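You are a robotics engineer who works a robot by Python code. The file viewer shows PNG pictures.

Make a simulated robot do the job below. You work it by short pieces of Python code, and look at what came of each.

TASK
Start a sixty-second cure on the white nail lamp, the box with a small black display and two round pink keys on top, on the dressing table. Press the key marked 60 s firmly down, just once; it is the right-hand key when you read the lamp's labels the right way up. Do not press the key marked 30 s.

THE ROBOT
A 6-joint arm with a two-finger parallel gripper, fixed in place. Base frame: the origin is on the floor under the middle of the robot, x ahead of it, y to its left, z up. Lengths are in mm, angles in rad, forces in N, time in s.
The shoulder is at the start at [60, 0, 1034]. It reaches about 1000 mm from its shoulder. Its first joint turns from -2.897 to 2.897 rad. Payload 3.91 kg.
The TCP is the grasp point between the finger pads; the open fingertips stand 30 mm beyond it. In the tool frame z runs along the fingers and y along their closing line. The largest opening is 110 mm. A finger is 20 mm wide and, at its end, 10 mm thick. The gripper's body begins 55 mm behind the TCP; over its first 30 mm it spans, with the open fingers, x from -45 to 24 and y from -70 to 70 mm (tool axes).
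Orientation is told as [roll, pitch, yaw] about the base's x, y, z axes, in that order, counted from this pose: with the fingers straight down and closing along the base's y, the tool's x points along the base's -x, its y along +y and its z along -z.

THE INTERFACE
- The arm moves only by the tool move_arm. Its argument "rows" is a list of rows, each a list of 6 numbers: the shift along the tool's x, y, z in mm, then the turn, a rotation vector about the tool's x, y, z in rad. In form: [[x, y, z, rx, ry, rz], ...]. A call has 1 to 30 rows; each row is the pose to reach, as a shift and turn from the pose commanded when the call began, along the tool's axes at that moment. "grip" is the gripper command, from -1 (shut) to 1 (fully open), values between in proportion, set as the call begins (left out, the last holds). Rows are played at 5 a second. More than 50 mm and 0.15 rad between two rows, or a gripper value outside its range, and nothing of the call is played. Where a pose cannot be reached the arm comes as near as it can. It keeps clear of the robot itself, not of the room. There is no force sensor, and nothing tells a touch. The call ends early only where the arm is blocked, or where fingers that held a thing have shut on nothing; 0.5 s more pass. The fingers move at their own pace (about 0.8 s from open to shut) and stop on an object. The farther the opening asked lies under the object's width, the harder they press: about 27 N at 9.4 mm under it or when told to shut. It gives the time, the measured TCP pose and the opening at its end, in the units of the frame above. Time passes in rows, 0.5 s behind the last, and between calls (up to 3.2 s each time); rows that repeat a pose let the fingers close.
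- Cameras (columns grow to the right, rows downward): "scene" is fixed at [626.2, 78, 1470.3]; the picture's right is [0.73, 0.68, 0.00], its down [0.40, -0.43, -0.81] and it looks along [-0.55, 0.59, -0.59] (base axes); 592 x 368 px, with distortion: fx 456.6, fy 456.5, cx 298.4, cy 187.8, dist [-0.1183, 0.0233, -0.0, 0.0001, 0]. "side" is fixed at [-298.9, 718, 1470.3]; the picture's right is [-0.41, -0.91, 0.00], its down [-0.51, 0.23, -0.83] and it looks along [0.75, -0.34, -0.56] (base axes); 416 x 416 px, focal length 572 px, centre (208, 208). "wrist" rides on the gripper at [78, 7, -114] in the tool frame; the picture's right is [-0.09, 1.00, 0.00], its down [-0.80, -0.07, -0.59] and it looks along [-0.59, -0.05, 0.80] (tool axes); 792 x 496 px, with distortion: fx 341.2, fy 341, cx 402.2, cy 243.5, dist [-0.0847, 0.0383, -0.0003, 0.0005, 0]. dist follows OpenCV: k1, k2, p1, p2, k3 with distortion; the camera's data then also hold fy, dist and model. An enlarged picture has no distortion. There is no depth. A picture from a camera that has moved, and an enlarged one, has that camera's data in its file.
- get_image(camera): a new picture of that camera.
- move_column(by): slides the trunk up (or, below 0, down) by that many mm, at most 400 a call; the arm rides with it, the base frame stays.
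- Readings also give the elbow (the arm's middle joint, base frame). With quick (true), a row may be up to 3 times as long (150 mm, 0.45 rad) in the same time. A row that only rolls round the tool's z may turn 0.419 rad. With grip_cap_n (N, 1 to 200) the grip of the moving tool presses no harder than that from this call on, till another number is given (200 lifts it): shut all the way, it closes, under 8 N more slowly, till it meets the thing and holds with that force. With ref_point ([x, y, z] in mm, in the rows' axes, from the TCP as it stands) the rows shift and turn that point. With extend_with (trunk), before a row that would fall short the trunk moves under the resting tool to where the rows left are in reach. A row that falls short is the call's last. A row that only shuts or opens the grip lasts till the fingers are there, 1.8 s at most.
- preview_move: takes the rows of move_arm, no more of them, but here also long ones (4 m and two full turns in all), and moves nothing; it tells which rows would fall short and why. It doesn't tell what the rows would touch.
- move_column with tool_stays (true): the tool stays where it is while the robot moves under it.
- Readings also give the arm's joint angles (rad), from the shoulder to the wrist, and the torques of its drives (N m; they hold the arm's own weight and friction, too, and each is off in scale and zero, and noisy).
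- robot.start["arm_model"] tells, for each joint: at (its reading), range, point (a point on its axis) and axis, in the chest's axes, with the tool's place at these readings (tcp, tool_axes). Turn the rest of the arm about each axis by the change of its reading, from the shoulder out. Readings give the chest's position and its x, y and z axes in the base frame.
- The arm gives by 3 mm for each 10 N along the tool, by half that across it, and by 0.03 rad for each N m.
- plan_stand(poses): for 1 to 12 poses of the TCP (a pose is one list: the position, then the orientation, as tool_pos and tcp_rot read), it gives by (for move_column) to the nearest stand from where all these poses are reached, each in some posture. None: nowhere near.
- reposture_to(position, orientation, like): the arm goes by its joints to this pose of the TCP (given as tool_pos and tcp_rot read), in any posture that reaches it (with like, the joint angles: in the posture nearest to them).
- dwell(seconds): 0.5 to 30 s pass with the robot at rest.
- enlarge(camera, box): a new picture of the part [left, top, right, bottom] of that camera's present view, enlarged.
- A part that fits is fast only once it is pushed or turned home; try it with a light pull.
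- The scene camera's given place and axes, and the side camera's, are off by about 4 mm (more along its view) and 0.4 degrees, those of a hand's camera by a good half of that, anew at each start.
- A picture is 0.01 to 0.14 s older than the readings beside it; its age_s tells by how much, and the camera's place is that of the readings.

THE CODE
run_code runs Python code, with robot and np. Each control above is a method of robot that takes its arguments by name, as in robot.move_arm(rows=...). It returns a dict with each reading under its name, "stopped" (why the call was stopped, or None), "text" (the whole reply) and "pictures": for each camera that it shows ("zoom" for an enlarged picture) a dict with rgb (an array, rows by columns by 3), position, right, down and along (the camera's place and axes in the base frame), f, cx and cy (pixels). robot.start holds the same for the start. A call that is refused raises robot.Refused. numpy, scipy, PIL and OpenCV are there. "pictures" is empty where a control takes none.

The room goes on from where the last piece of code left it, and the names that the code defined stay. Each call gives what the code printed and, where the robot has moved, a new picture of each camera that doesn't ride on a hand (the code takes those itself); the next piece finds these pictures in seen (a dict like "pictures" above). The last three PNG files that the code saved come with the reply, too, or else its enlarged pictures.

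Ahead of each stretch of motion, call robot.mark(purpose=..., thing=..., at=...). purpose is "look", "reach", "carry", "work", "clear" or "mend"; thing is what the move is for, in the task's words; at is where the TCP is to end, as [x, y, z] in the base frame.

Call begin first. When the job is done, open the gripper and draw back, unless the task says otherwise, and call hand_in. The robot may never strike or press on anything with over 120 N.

Request:
begin()

```text
The code runs in /workdir/runs/start0.
clock: 0.0
tool_pos: [75.4, 351.0, 1083.9]
tcp_rot: [-0.001, 0.001, -0.001]
gripper_width: 110.1
joint angles: [-1.714, 0.178, 0.0, 1.763, 0.0, 1.201, 1.714]
joint torques: [0.57, -7.82, 0.14, -6.13, -1.37, -0.07, 0.04]
elbow: [55.3, 29.8, 1468.9]
trunk travel left (down, up): [-449.0, 91.0]
chest position: [-2.0, 1.2, 1033.8]
chest axes: [[1.0, 0.0, 0.0006], [0.0, 1.0, -0.0009], [-0.0006, 0.0009, 1.0]]
at 0 s; pictures: scene, side
```

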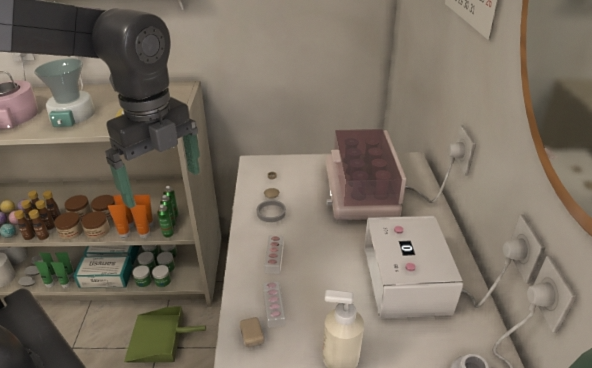

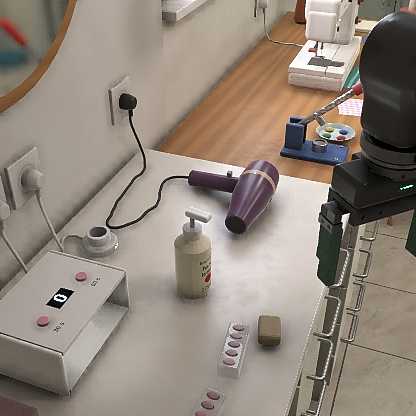

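```python
print(robot.start.keys())
print(robot.start['arm_model'])
from PIL import Image
for k,v in robot.start['pictures'].items():
    print(k,{a:b for a,b in v.items() if a!='rgb'})
a=robot.enlarge(camera='scene',box=[360,205,470,295])
b=robot.enlarge(camera='side',box=[20,255,120,355])
w=robot.get_image(camera='wrist')
for n,r in (('a',a),('b',b),('w',w)):
    for k,v in r['pictures'].items():
        print(n,k,v['rgb'].shape,{a_:b_ for a_,b_ in v.items() if a_!='rgb'})
        Image.fromarray(v['rgb']).save(n+'.png')
```

```text
dict_keys(['stopped', 'text', 'clock', 'tool_pos', 'tcp_rot', 'gripper_width', 'joint angles', 'joint torques', 'elbow', 'trunk travel left (down, up)', 'chest position', 'chest axes', 'pictures', 'arm_model'])
{'at': [-1.71374, 0.17872, 0.0, 1.76243, 0.0, 1.20061, 1.71356], 'range': [[-2.86234, 2.86234], [-1.46608, 2.05949], [0.0, 0.0], [0.03491, 2.6529], [-2.86234, 2.86234], [-2.00713, 2.00713], [-3.00197, 3.00197]], 'point': [[60.5, -0.8, -179.9], [60.6, -0.9, 0.1], [57.4, 21.7, 127.1], [56.9, 25.7, 432.1], [44.2, 114.1, 343.9], [76.0, 349.4, 255.5], [76.0, 349.4, 185.5]], 'axis': [[-0.0006, 0.0009, -1.0], [-0.9898, -0.1425, 0.0004], [0.0, 0.0, 0.0], [-0.9898, -0.1425, 0.0004], [-0.133, 0.923, -0.361], [-0.9898, -0.1425, 0.0004], [-0.0005, 0.0008, -1.0]], 'slides': [False, False, False, False, False, False, False], 'tcp': [75.9, 349.5, 50.5], 'tool_axes': [[-1.0, -0.0001, 0.0005], [-0.0001, 1.0, 0.0008], [-0.0005, 0.0008, -1.0]]}
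scene {'position': array([ 626.2,   78. , 1470.3]), 'right': array([0.732 , 0.6813, 0.    ]), 'down': array([ 0.4021, -0.4321, -0.8072]), 'along': array([-0.5499,  0.5909, -0.5903]), 'f': 456.6, 'cx': 298.4, 'cy': 187.8, 'fy': 456.5, 'dist': array([-1.183e-01,  2.330e-02, -0.000e+00,  1.000e-04,  0.000e+00]), 'model': 'radial', 'age_s': 0.126}
wrist {'position': array([-1.0000e-01,  3.5870e+02,  1.1984e+03]), 'right': array([8.630e-02, 9.962e-01, 4.000e-04]), 'down': array([ 0.8008, -0.0696,  0.5947]), 'along': array([ 0.5926, -0.051 , -0.8039]), 'f': 341.2, 'cx': 402.2, 'cy': 243.5, 'fy': 341.0, 'dist': array([-0.0847,  0.0383, -0.0003,  0.0005,  0.    ]), 'model': 'radial', 'age_s': 0.108}
side {'position': array([-298.9,  718. , 1470.3]), 'right': array([-0.4104, -0.9119,  0.    ]), 'down': array([-0.5148,  0.2317, -0.8254]), 'along': array([ 0.7526, -0.3388, -0.5646]), 'f': 571.5, 'cx': 208.0, 'cy': 208.0, 'age_s': 0.13}
a zoom (373, 592, 3) {'position': array([ 626.2,   78. , 1470.3]), 'right': array([0.732 , 0.6813, 0.    ]), 'down': array([ 0.4021, -0.4321, -0.8072]), 'along': array([-0.5499,  0.5909, -0.5903]), 'f': 1842.0, 'cx': -183.1, 'cy': -69.8, 'age_s': 0.126}
b zoom (416, 416, 3) {'position': array([-298.9,  718. , 1470.3]), 'right': array([-0.4104, -0.9119,  0.    ]), 'down': array([-0.5148,  0.2317, -0.8254]), 'along': array([ 0.7526, -0.3388, -0.5646]), 'f': 2377.3, 'cx': 782.1, 'cy': -195.5, 'age_s': 0.13}
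w wrist (496, 792, 3) {'position': array([-1.0000e-01,  3.5870e+02,  1.1984e+03]), 'right': array([8.630e-02, 9.962e-01, 4.000e-04]), 'down': array([ 0.8008, -0.0696,  0.5947]), 'along': array([ 0.5926, -0.051 , -0.8039]), 'f': 341.2, 'cx': 402.2, 'cy': 243.5, 'fy': 341.0, 'dist': array([-0.0847,  0.0383, -0.0003,  0.0005,  0.    ]), 'model': 'radial', 'age_s': 0.108}
at 0 s; pictures: a.png, b.png, w.png
```

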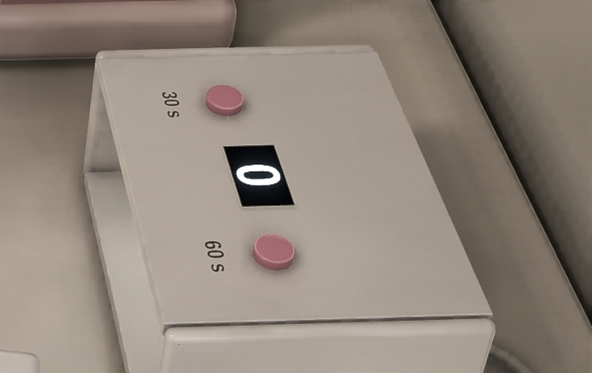

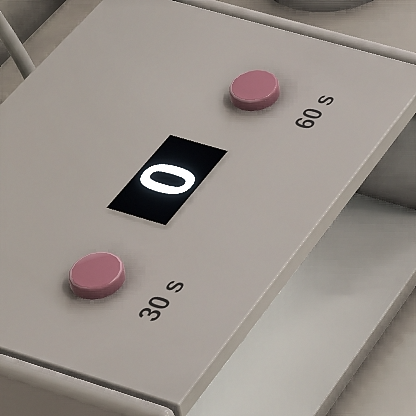

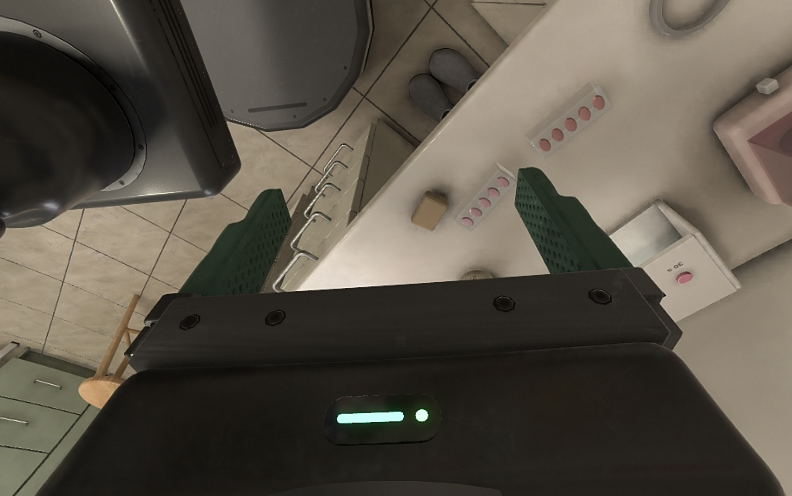

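```python
import cv2
def ray(c,u,v):
    if 'dist' in c and c.get('dist') is not None:
        K=np.array([[c['f'],0,c['cx']],[0,c.get('fy',c['f']),c['cy']],[0,0,1]])
        x,y=cv2.undistortPointsIter(np.array([[[u,v]]],float),K,np.array(c['dist']),None,None,(3,100,1e-9))[0,0]
    else:
        x=(u-c['cx'])/c['f'];y=(v-c['cy'])/c['f']
    d=c['along']+x*c['right']+y*c['down']
    return np.array(c['position'],float),d/np.linalg.norm(d)
def tri(rs):
    A=np.zeros((3,3));B=np.zeros(3)
    for o,d in rs:
        M=np.eye(3)-np.outer(d,d);A+=M;B+=M@o
    p=np.linalg.solve(A,B)
    return p,[round(float(np.linalg.norm(np.cross(p-o,d))),2) for o,d in rs]
def proj(c,p):
    q=np.array(p)-c['position'];x=q@c['right']/(q@c['along']);y=q@c['down']/(q@c['along'])
    if c.get('dist') is not None:
        k1,k2,p1,p2,k3=c['dist'];r2=x*x+y*y;s=1+k1*r2+k2*r2*r2
        x,y=x*s+2*p1*x*y+p2*(r2+2*x*x),y*s+p1*(r2+2*y*y)+2*p2*x*y
    return np.array([c['cx']+c['f']*x,c['cy']+c.get('fy',c['f'])*y])
A=a['pictures']['zoom'];B=b['pictures']['zoom'];W=w['pictures']['wrist']
pts={'k60':((273.5,249.5),(254,86)),'k30':((224.5,98),(96.5,271.5)),'zero':((258.5,175.5),(167,180)),
'd1':((223,145.5),(159,225.5)),'d2':((274,145),(107,207)),'d3':((295,205.5),(171,135)),'d4':((242,207),(227,150.5))}
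for k,(p,q) in pts.items():
    print(k,tri([ray(A,*p),ray(B,*q)]))
z=robot.enlarge(camera='wrist',box=[620,190,760,330]);Z=z['pictures']['zoom']
Image.fromarray(Z['rgb']).save('z.png')
s=robot.enlarge(camera='scene',box=[280,140,592,368]);Image.fromarray(s['pictures']['zoom']['rgb']).save('s.png')
t=robot.enlarge(camera='side',box=[0,160,256,416]);Image.fromarray(t['pictures']['zoom']['rgb']).save('t.png')
```

```text
k60 (array([388.32952084, 622.73737501, 889.11166627]), [0.31, 0.31])
k30 (array([318.03703276, 693.82600976, 888.03152034]), [0.14, 0.14])
zero (array([356.75928191, 662.39487647, 884.54742392]), [0.36, 0.36])
d1 (array([334.20574091, 669.26899822, 884.68952679]), [0.47, 0.47])
d2 (array([351.28537352, 684.46261374, 884.96103141]), [0.31, 0.31])
d3 (array([379.246603  , 656.17724687, 885.06117093]), [0.54, 0.54])
d4 (array([362.5002927 , 639.46086418, 885.10235702]), [0.32, 0.32])
at 0 s; pictures: z.png, s.png, t.png
```

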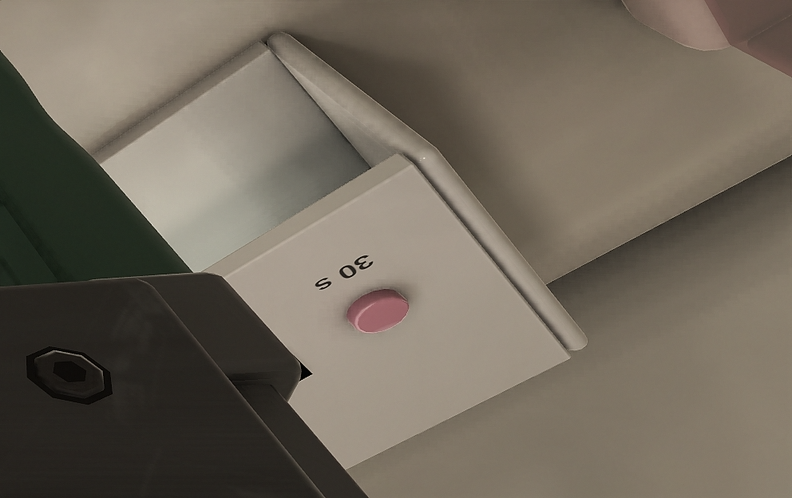

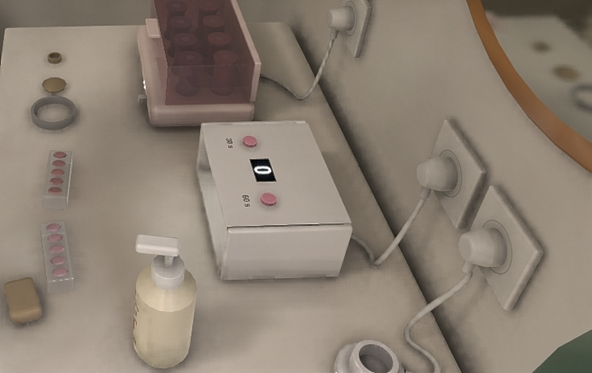

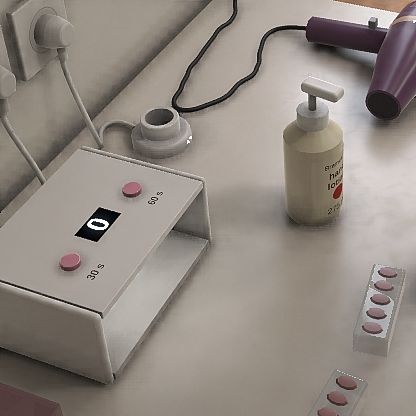

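```python
from scipy.spatial.transform import Rotation as Rot
S=s['pictures']['zoom'];T=t['pictures']['zoom']
print('k30 3cam',tri([ray(A,224.5,98),ray(B,96.5,271.5),ray(Z,381,313)]))
SC=robot.start['pictures']['scene'];SD=robot.start['pictures']['side']
print('pump',tri([ray(S,157,243),ray(T,322,86)]))
print('plug near',tri([ray(SC,537,295),ray(SD,36,181)]))
print('lamp corner',tri([ray(S,227,228),ray(T,202,183)]))
print('lamp corner back',tri([ray(S,350,223),ray(T,79,149)]))
R0=np.diag([-1.,1,-1])
def Rof(rpy): return Rot.from_euler('xyz',rpy).as_matrix()@R0
cmdp=np.array(robot.start['tool_pos'],float);cmdR=Rof(robot.start['tcp_rot'])
def rows_for(poses):
    return [list(map(float,np.r_[cmdR.T@(p-cmdp),Rot.from_matrix(cmdR.T@R).as_rotvec()])) for p,R in poses]
key=np.array([388.3,622.7,888.8])
hover=key+[0,0,30+50]
def path(yaw,n=13):
    P0=cmdp;P3=hover;P1=P0+(P3-P0)*[.4,.4,0];P2=P3+[-25,-22,90]
    out=[]
    for i in range(1,n+1):
        u=i/n;u=0.5*u+0.5*(3*u*u-2*u**3)
        p=(1-u)**3*P0+3*(1-u)**2*u*P1+3*(1-u)*u*u*P2+u**3*P3
        out.append((p,Rof([0,0,yaw*min(1,u*1.1)])))
    return out
for yaw in (0,0.78):
    ps=path(yaw)
    print(np.round([np.linalg.norm(ps[i][0]-(ps[i-1][0] if i else cmdp)) for i in range(len(ps))]))
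    print(robot.preview_move(rows=rows_for(ps+[(key+[0,0,20],ps[-1][1])]))['text'])
print(np.round([p for p,_ in ps]))
```

```text
k30 3cam (array([316.99253152, 694.72340263, 887.78936663]), [0.84, 1.26, 1.62])
pump (array([372.72662622, 433.44834246, 962.5570382 ]), [0.97, 0.97])
plug near (array([590.9500127 , 643.32472003, 950.51777614]), [0.4, 0.4])
lamp corner (array([375.97040339, 558.57143645, 882.50412771]), [0.82, 0.82])
lamp corner back (array([472.54442055, 655.73612749, 885.18400684]), [0.08, 0.08])
[24. 32. 39. 44. 48. 48. 46. 42. 37. 30. 24. 19. 14.]
every row is in reach
[24. 32. 39. 44. 48. 48. 46. 42. 37. 30. 24. 19. 14.]
every row is in reach
[[  93.  366. 1084.]
 [ 117.  387. 1083.]
 [ 147.  413. 1081.]
 [ 180.  442. 1078.]
 [ 216.  473. 1072.]
 [ 252.  504. 1065.]
 [ 286.  534. 1055.]
 [ 317.  560. 1042.]
 [ 342.  583. 1028.]
 [ 362.  600. 1012.]
 [ 375.  611.  996.]
 [ 384.  619.  981.]
 [ 388.  623.  969.]]
at 0 s; pictures: scene, side
```

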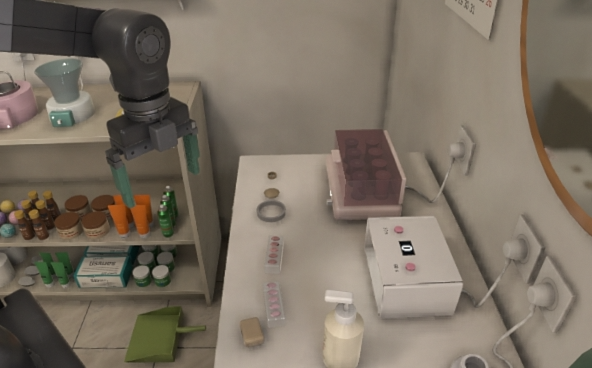

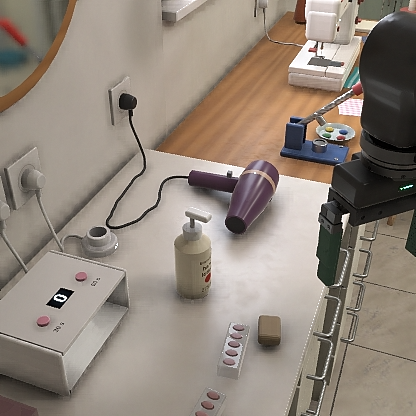

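```python
hover=key+[0,0,30+35]
ps=path(0,14)
print(np.round([np.linalg.norm(ps[i][0]-(ps[i-1][0] if i else cmdp)) for i in range(len(ps))]))
robot.mark(purpose='reach',thing='the key marked 60 s on the nail lamp',at=[float(x) for x in hover])
r=robot.move_arm(rows=rows_for(ps),grip=-1)
cmdp,cmdR=ps[-1]
print(r['text'])
r_h=r
W1=robot.get_image(camera='wrist')['pictures']['wrist']
u,v=proj(W1,key);print(u,v)
Z1=robot.enlarge(camera='wrist',box=[int(u-100),int(v-55),int(u+100),int(v+70)])['pictures']['zoom']
Image.fromarray(np.vstack([W1['rgb'],Z1['rgb']])).save('w1.png')
A1=robot.enlarge(camera='scene',box=[360,215,470,295])['pictures']['zoom']
B1=robot.enlarge(camera='side',box=[25,225,135,335])['pictures']['zoom']
Image.fromarray(A1['rgb']).save('a1.png');Image.fromarray(B1['rgb']).save('b1.png')
```

```text
[22. 29. 35. 40. 44. 45. 45. 42. 38. 33. 27. 22. 17. 13.]
clock: 3.9
tool_pos: [388.0, 623.7, 954.5]
tcp_rot: [0.0, -0.003, 0.002]
gripper_width: 0.0
joint angles: [-1.18, 1.08, 0.0, 0.691, -0.003, 1.367, 1.18]
joint torques: [0.92, -23.88, 0.15, -6.26, -1.52, -0.11, 0.03]
elbow: [193.0, 327.0, 1280.5]
joints allow a turn about the tool's z of: [1.745, -4.189]
trunk travel left (down, up): [-449.0, 91.0]
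chest position: [1.1, 2.6, 1035.2]
chest axes: [[1.0, 0.0, -0.0005], [0.0, 1.0, -0.0024], [0.0005, 0.0024, 1.0]]
400.8271289902746 162.72150489560494
at 4 s; pictures: scene, side, w1.png, a1.png, b1.png
```

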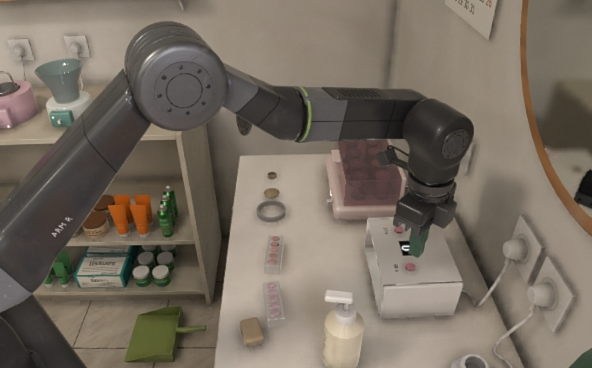

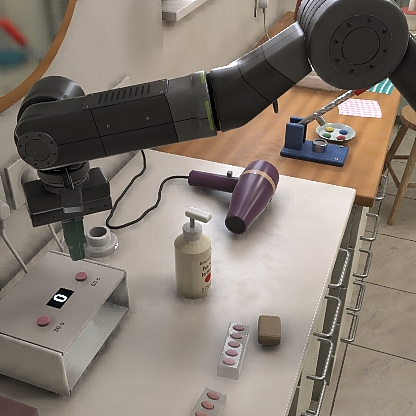

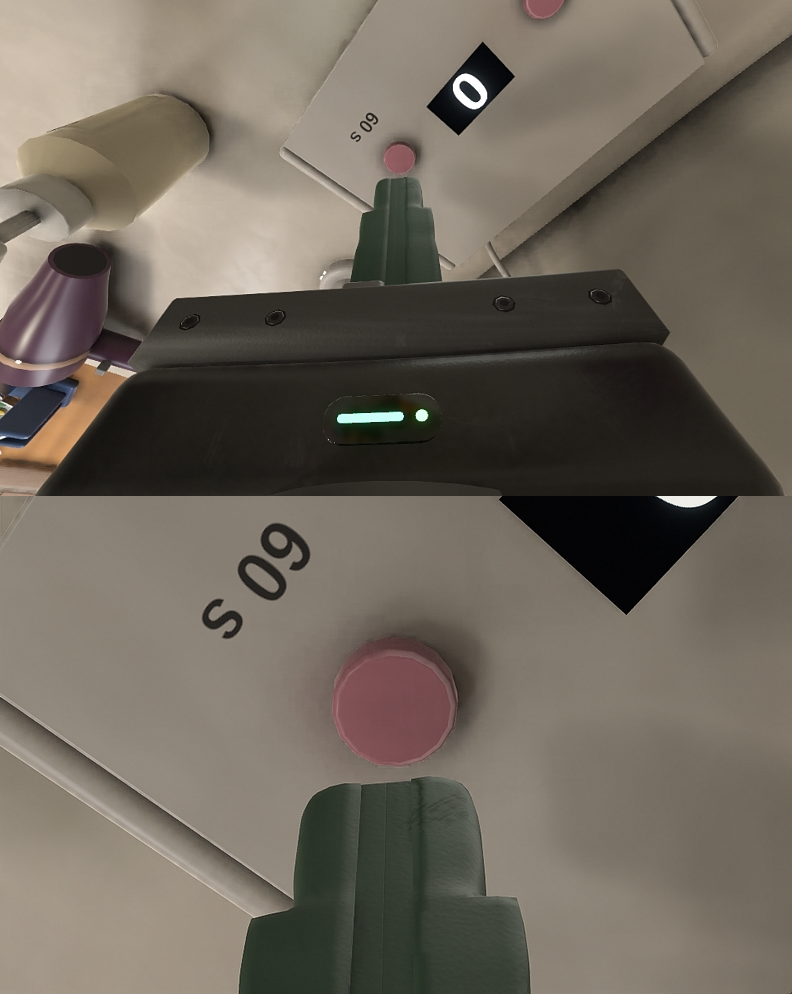

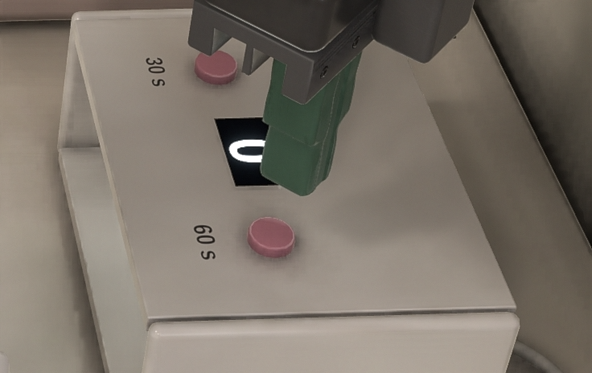

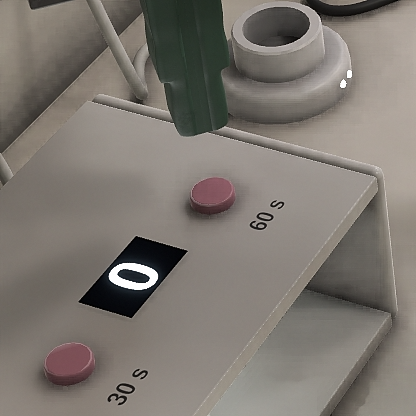

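```python
rw=ray(Z1,394.5,709-496)
print(tri([ray(A,273.5,249.5),ray(B,254,86),rw]))
print('w+scene',tri([ray(A,273.5,249.5),rw]),'w+side',tri([ray(B,254,86),rw]))
for zz in (884,886,888,890,892):
    print(zz,rw[0]+rw[1]*(zz-rw[0][2])/rw[1][2])
print('k30 wrist-wrist',tri([ray(Z,381,313),ray(W1,545,2)]))
Rm=Rof(r_h['tcp_rot']);pm=np.array(r_h['tool_pos'])
ims=[]
for n,c in (('z',Z1),('a',A1),('b',B1)):
    im=cv2.resize(c['rgb'],None,fx=2,fy=2,interpolation=cv2.INTER_CUBIC)
    P=[proj(c,pm+Rm@np.array([x,y,30.]))*2 for x,y in ((10,10),(10,-10),(-10,-10),(-10,10))]
    cv2.polylines(im,[np.int32(np.round(P))],True,(255,255,0),1)
    P=[proj(c,pm+Rm@np.array(q))*2 for q in ((10,0,0),(10,0,30),(-10,0,30),(-10,0,0))]
    cv2.polylines(im,[np.int32(np.round(P))],False,(0,255,255),1)
    cv2.circle(im,tuple(int(x) for x in np.round(proj(c,key)*2)),3,(0,0,255),-1)
    Image.fromarray(im).save('o'+n+'.png')
```

```text
(array([387.51223493, 622.62159914, 888.93962884]), [1.04, 0.45, 1.35])
w+scene (array([387.3815468 , 622.84354645, 888.30749236]), [1.15, 1.15]) w+side (array([385.12723351, 622.61049556, 891.49435758]), [0.32, 0.32])
884 [388.19753579 621.953366   884.        ]
886 [387.36422913 622.04369754 886.        ]
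888 [386.53092246 622.13402908 888.        ]
890 [385.6976158  622.22436061 890.        ]
892 [384.86430913 622.31469215 892.        ]
k30 wrist-wrist (array([316.72373144, 694.8397842 , 887.08589522]), [1.39, 1.39])
at 4 s; pictures: oz.png, oa.png, ob.png
```

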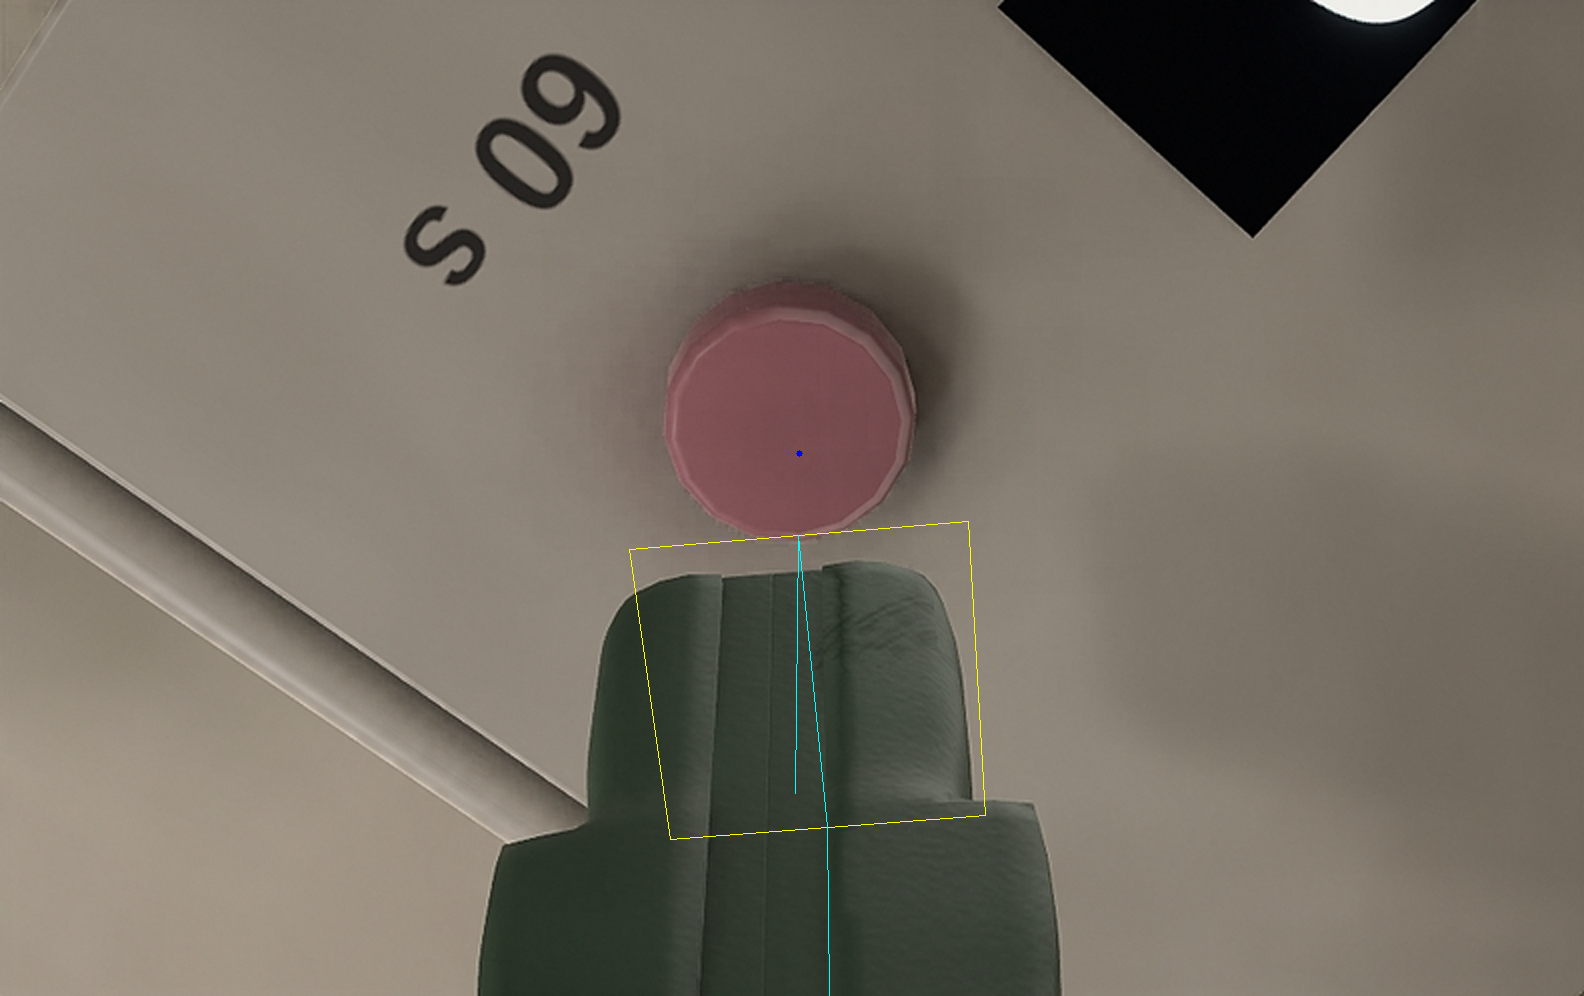

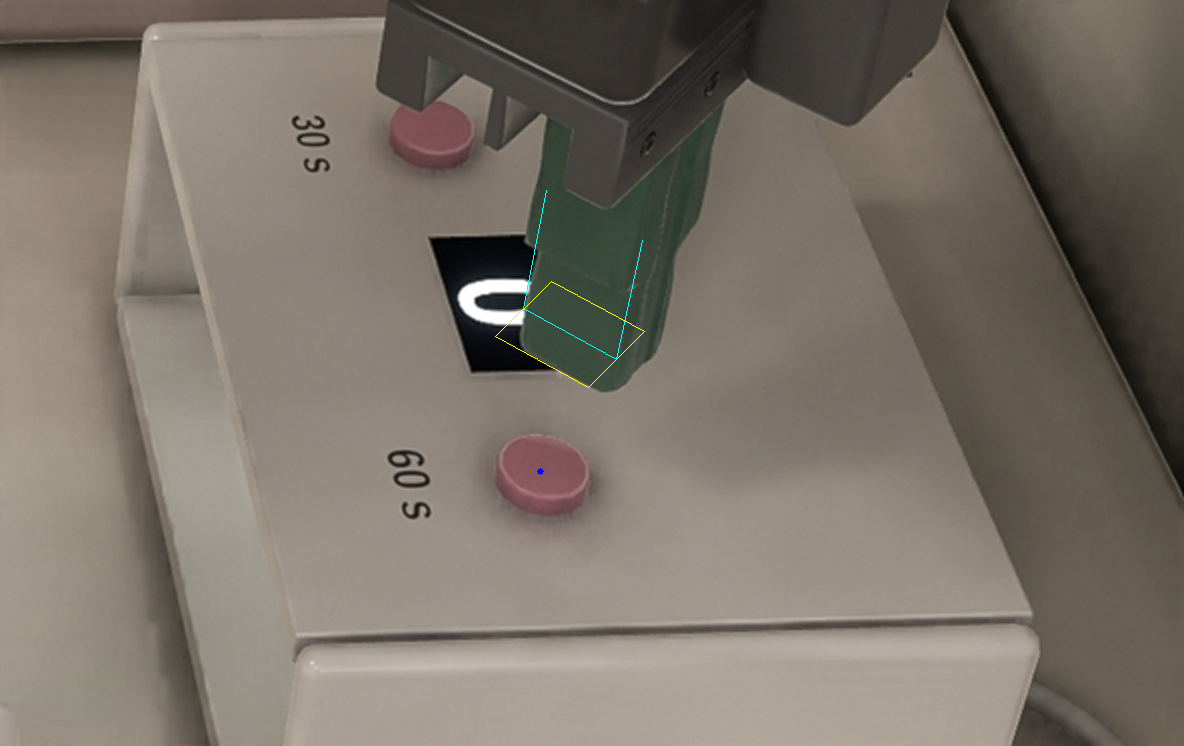

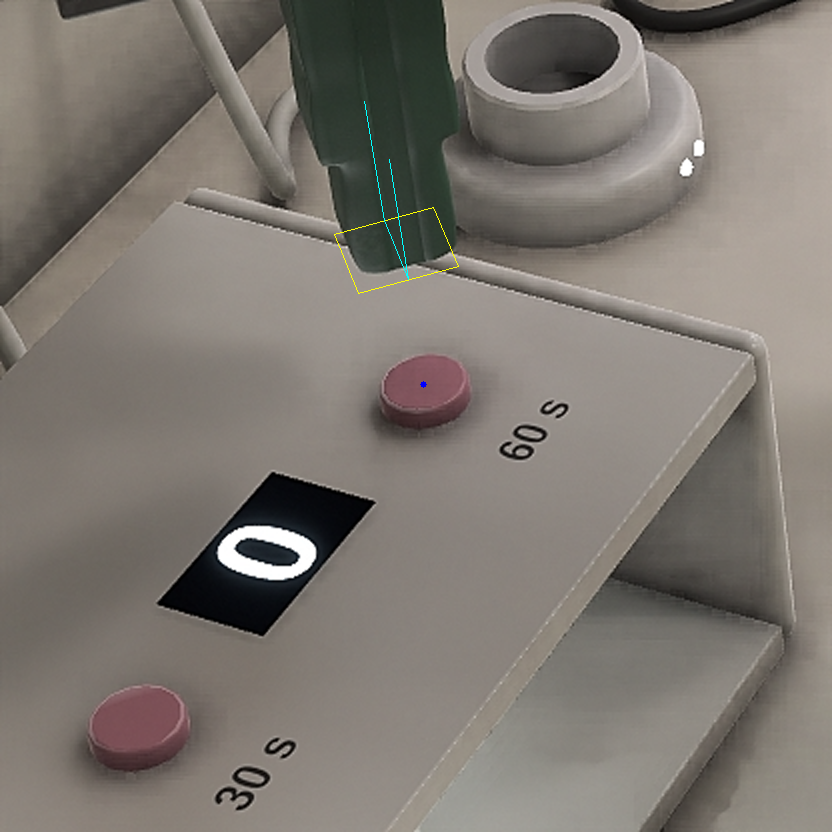

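```python
def disp():
    c=robot.enlarge(camera='side',box=[25,225,135,335])['pictures']['zoom']
    return c,(c['rgb'][232:322,75:192].min(axis=2)>205)
_,m0=disp()
xy=np.array([386.0,622.5])
zs=[947,938,930,924,920,917,914.5,912.3,910.5]
fr=[.3,.65,.9,1,1,1,1,1,1]
ps=[(np.r_[cmdp[:2]+(xy-cmdp[:2])*f,z_],cmdR) for z_,f in zip(zs,fr)]
robot.mark(purpose='work',thing='the key marked 60 s on the nail lamp',at=[float(x) for x in ps[-1][0]])
r=robot.move_arm(rows=rows_for(ps));cmdp,cmdR=ps[-1]
print(r['text'])
c1,m1=disp()
Wp=robot.get_image(camera='wrist')['pictures']['wrist']
print(m0.sum(),m1.sum(),(m1&~m0).sum())
Image.fromarray(c1['rgb']).save('p1.png');Image.fromarray(Wp['rgb']).save('p2.png')
if r['stopped'] is None and (m1&~m0).sum()>0.4*m0.sum():
    offs=[(0,0,12),(0,0,34),(-4,-4,62),(-14,-13,90),(-28,-26,113),(-42,-39,128),(-50,-46,135)]
    ps=[(cmdp+np.array(o),cmdR) for o in offs]
    robot.mark(purpose='clear',thing='the nail lamp',at=[float(x) for x in ps[-1][0]])
    r=robot.move_arm(rows=rows_for(ps),grip=1);cmdp,cmdR=ps[-1]
    print(r['text'])
    c2,_=disp();Image.fromarray(c2['rgb']).save('p3.png')
```

```text
clock: 5.8
tool_pos: [386.5, 622.4, 916.9]
tcp_rot: [0.002, -0.005, 0.002]
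gripper_width: 0.0
joint angles: [-1.182, 1.115, 0.0, 0.73, -0.003, 1.292, 1.182]
joint torques: [0.36, -18.0, -0.08, -4.23, -0.46, -0.37, 0.02]
elbow: [197.6, 340.4, 1266.7]
joints allow a turn about the tool's z of: [1.745, -4.189]
trunk travel left (down, up): [-449.0, 91.0]
chest position: [-0.4, 2.7, 1034.5]
chest axes: [[1.0, -0.0001, -0.0002], [0.0001, 1.0, -0.0015], [0.0002, 0.0015, 1.0]]
705 1444 1042
clock: 7.7
tool_pos: [334.5, 576.1, 1048.3]
tcp_rot: [-0.002, -0.003, 0.002]
gripper_width: 110.0
joint angles: [-1.227, 0.836, 0.0, 0.894, -0.003, 1.41, 1.227]
joint torques: [0.85, -20.12, 0.17, -6.88, -1.39, 0.04, 0.01]
elbow: [156.7, 268.3, 1360.3]
joints allow a turn about the tool's z of: [1.745, -4.189]
trunk travel left (down, up): [-449.0, 91.0]
chest position: [-0.3, 3.2, 1034.3]
chest axes: [[1.0, 0.0, -0.0003], [0.0, 1.0, -0.0021], [0.0003, 0.0021, 1.0]]
at 8 s; pictures: scene, side, p1.png, p2.png, p3.png
```

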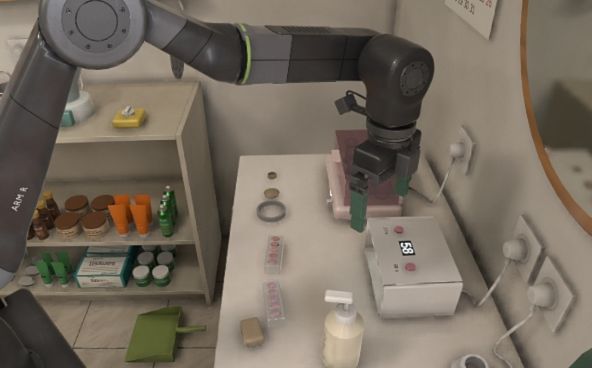

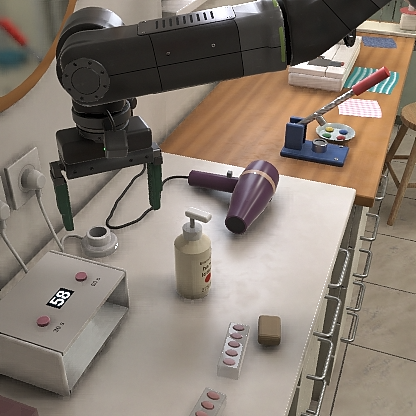

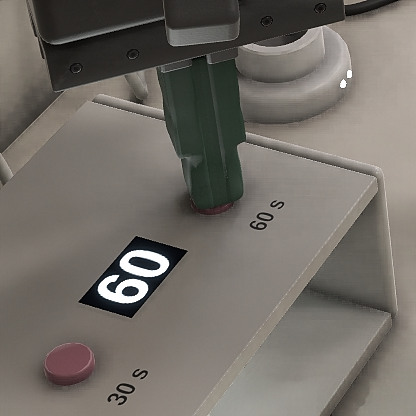

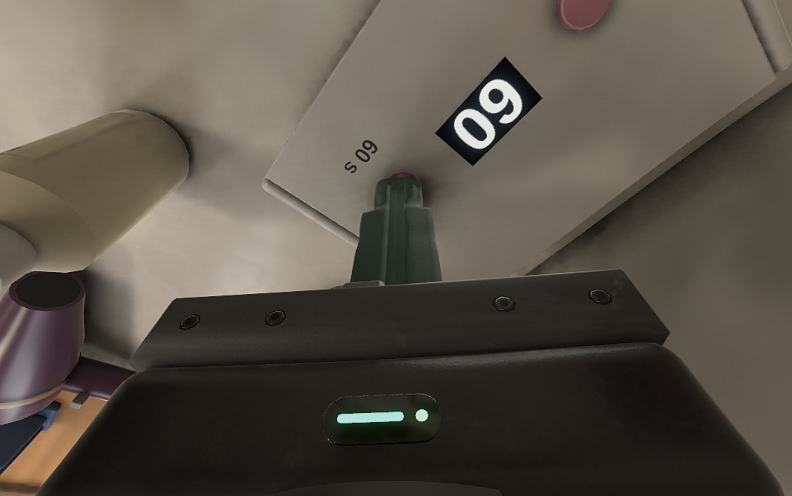

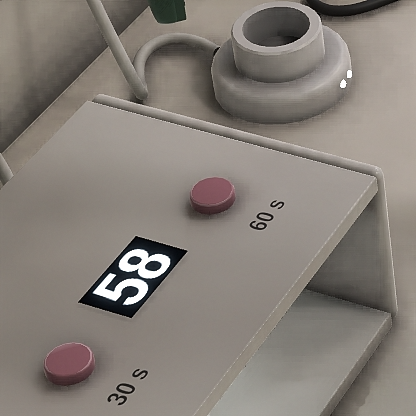

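Request:
hand_in()

```text
Handed in.
```

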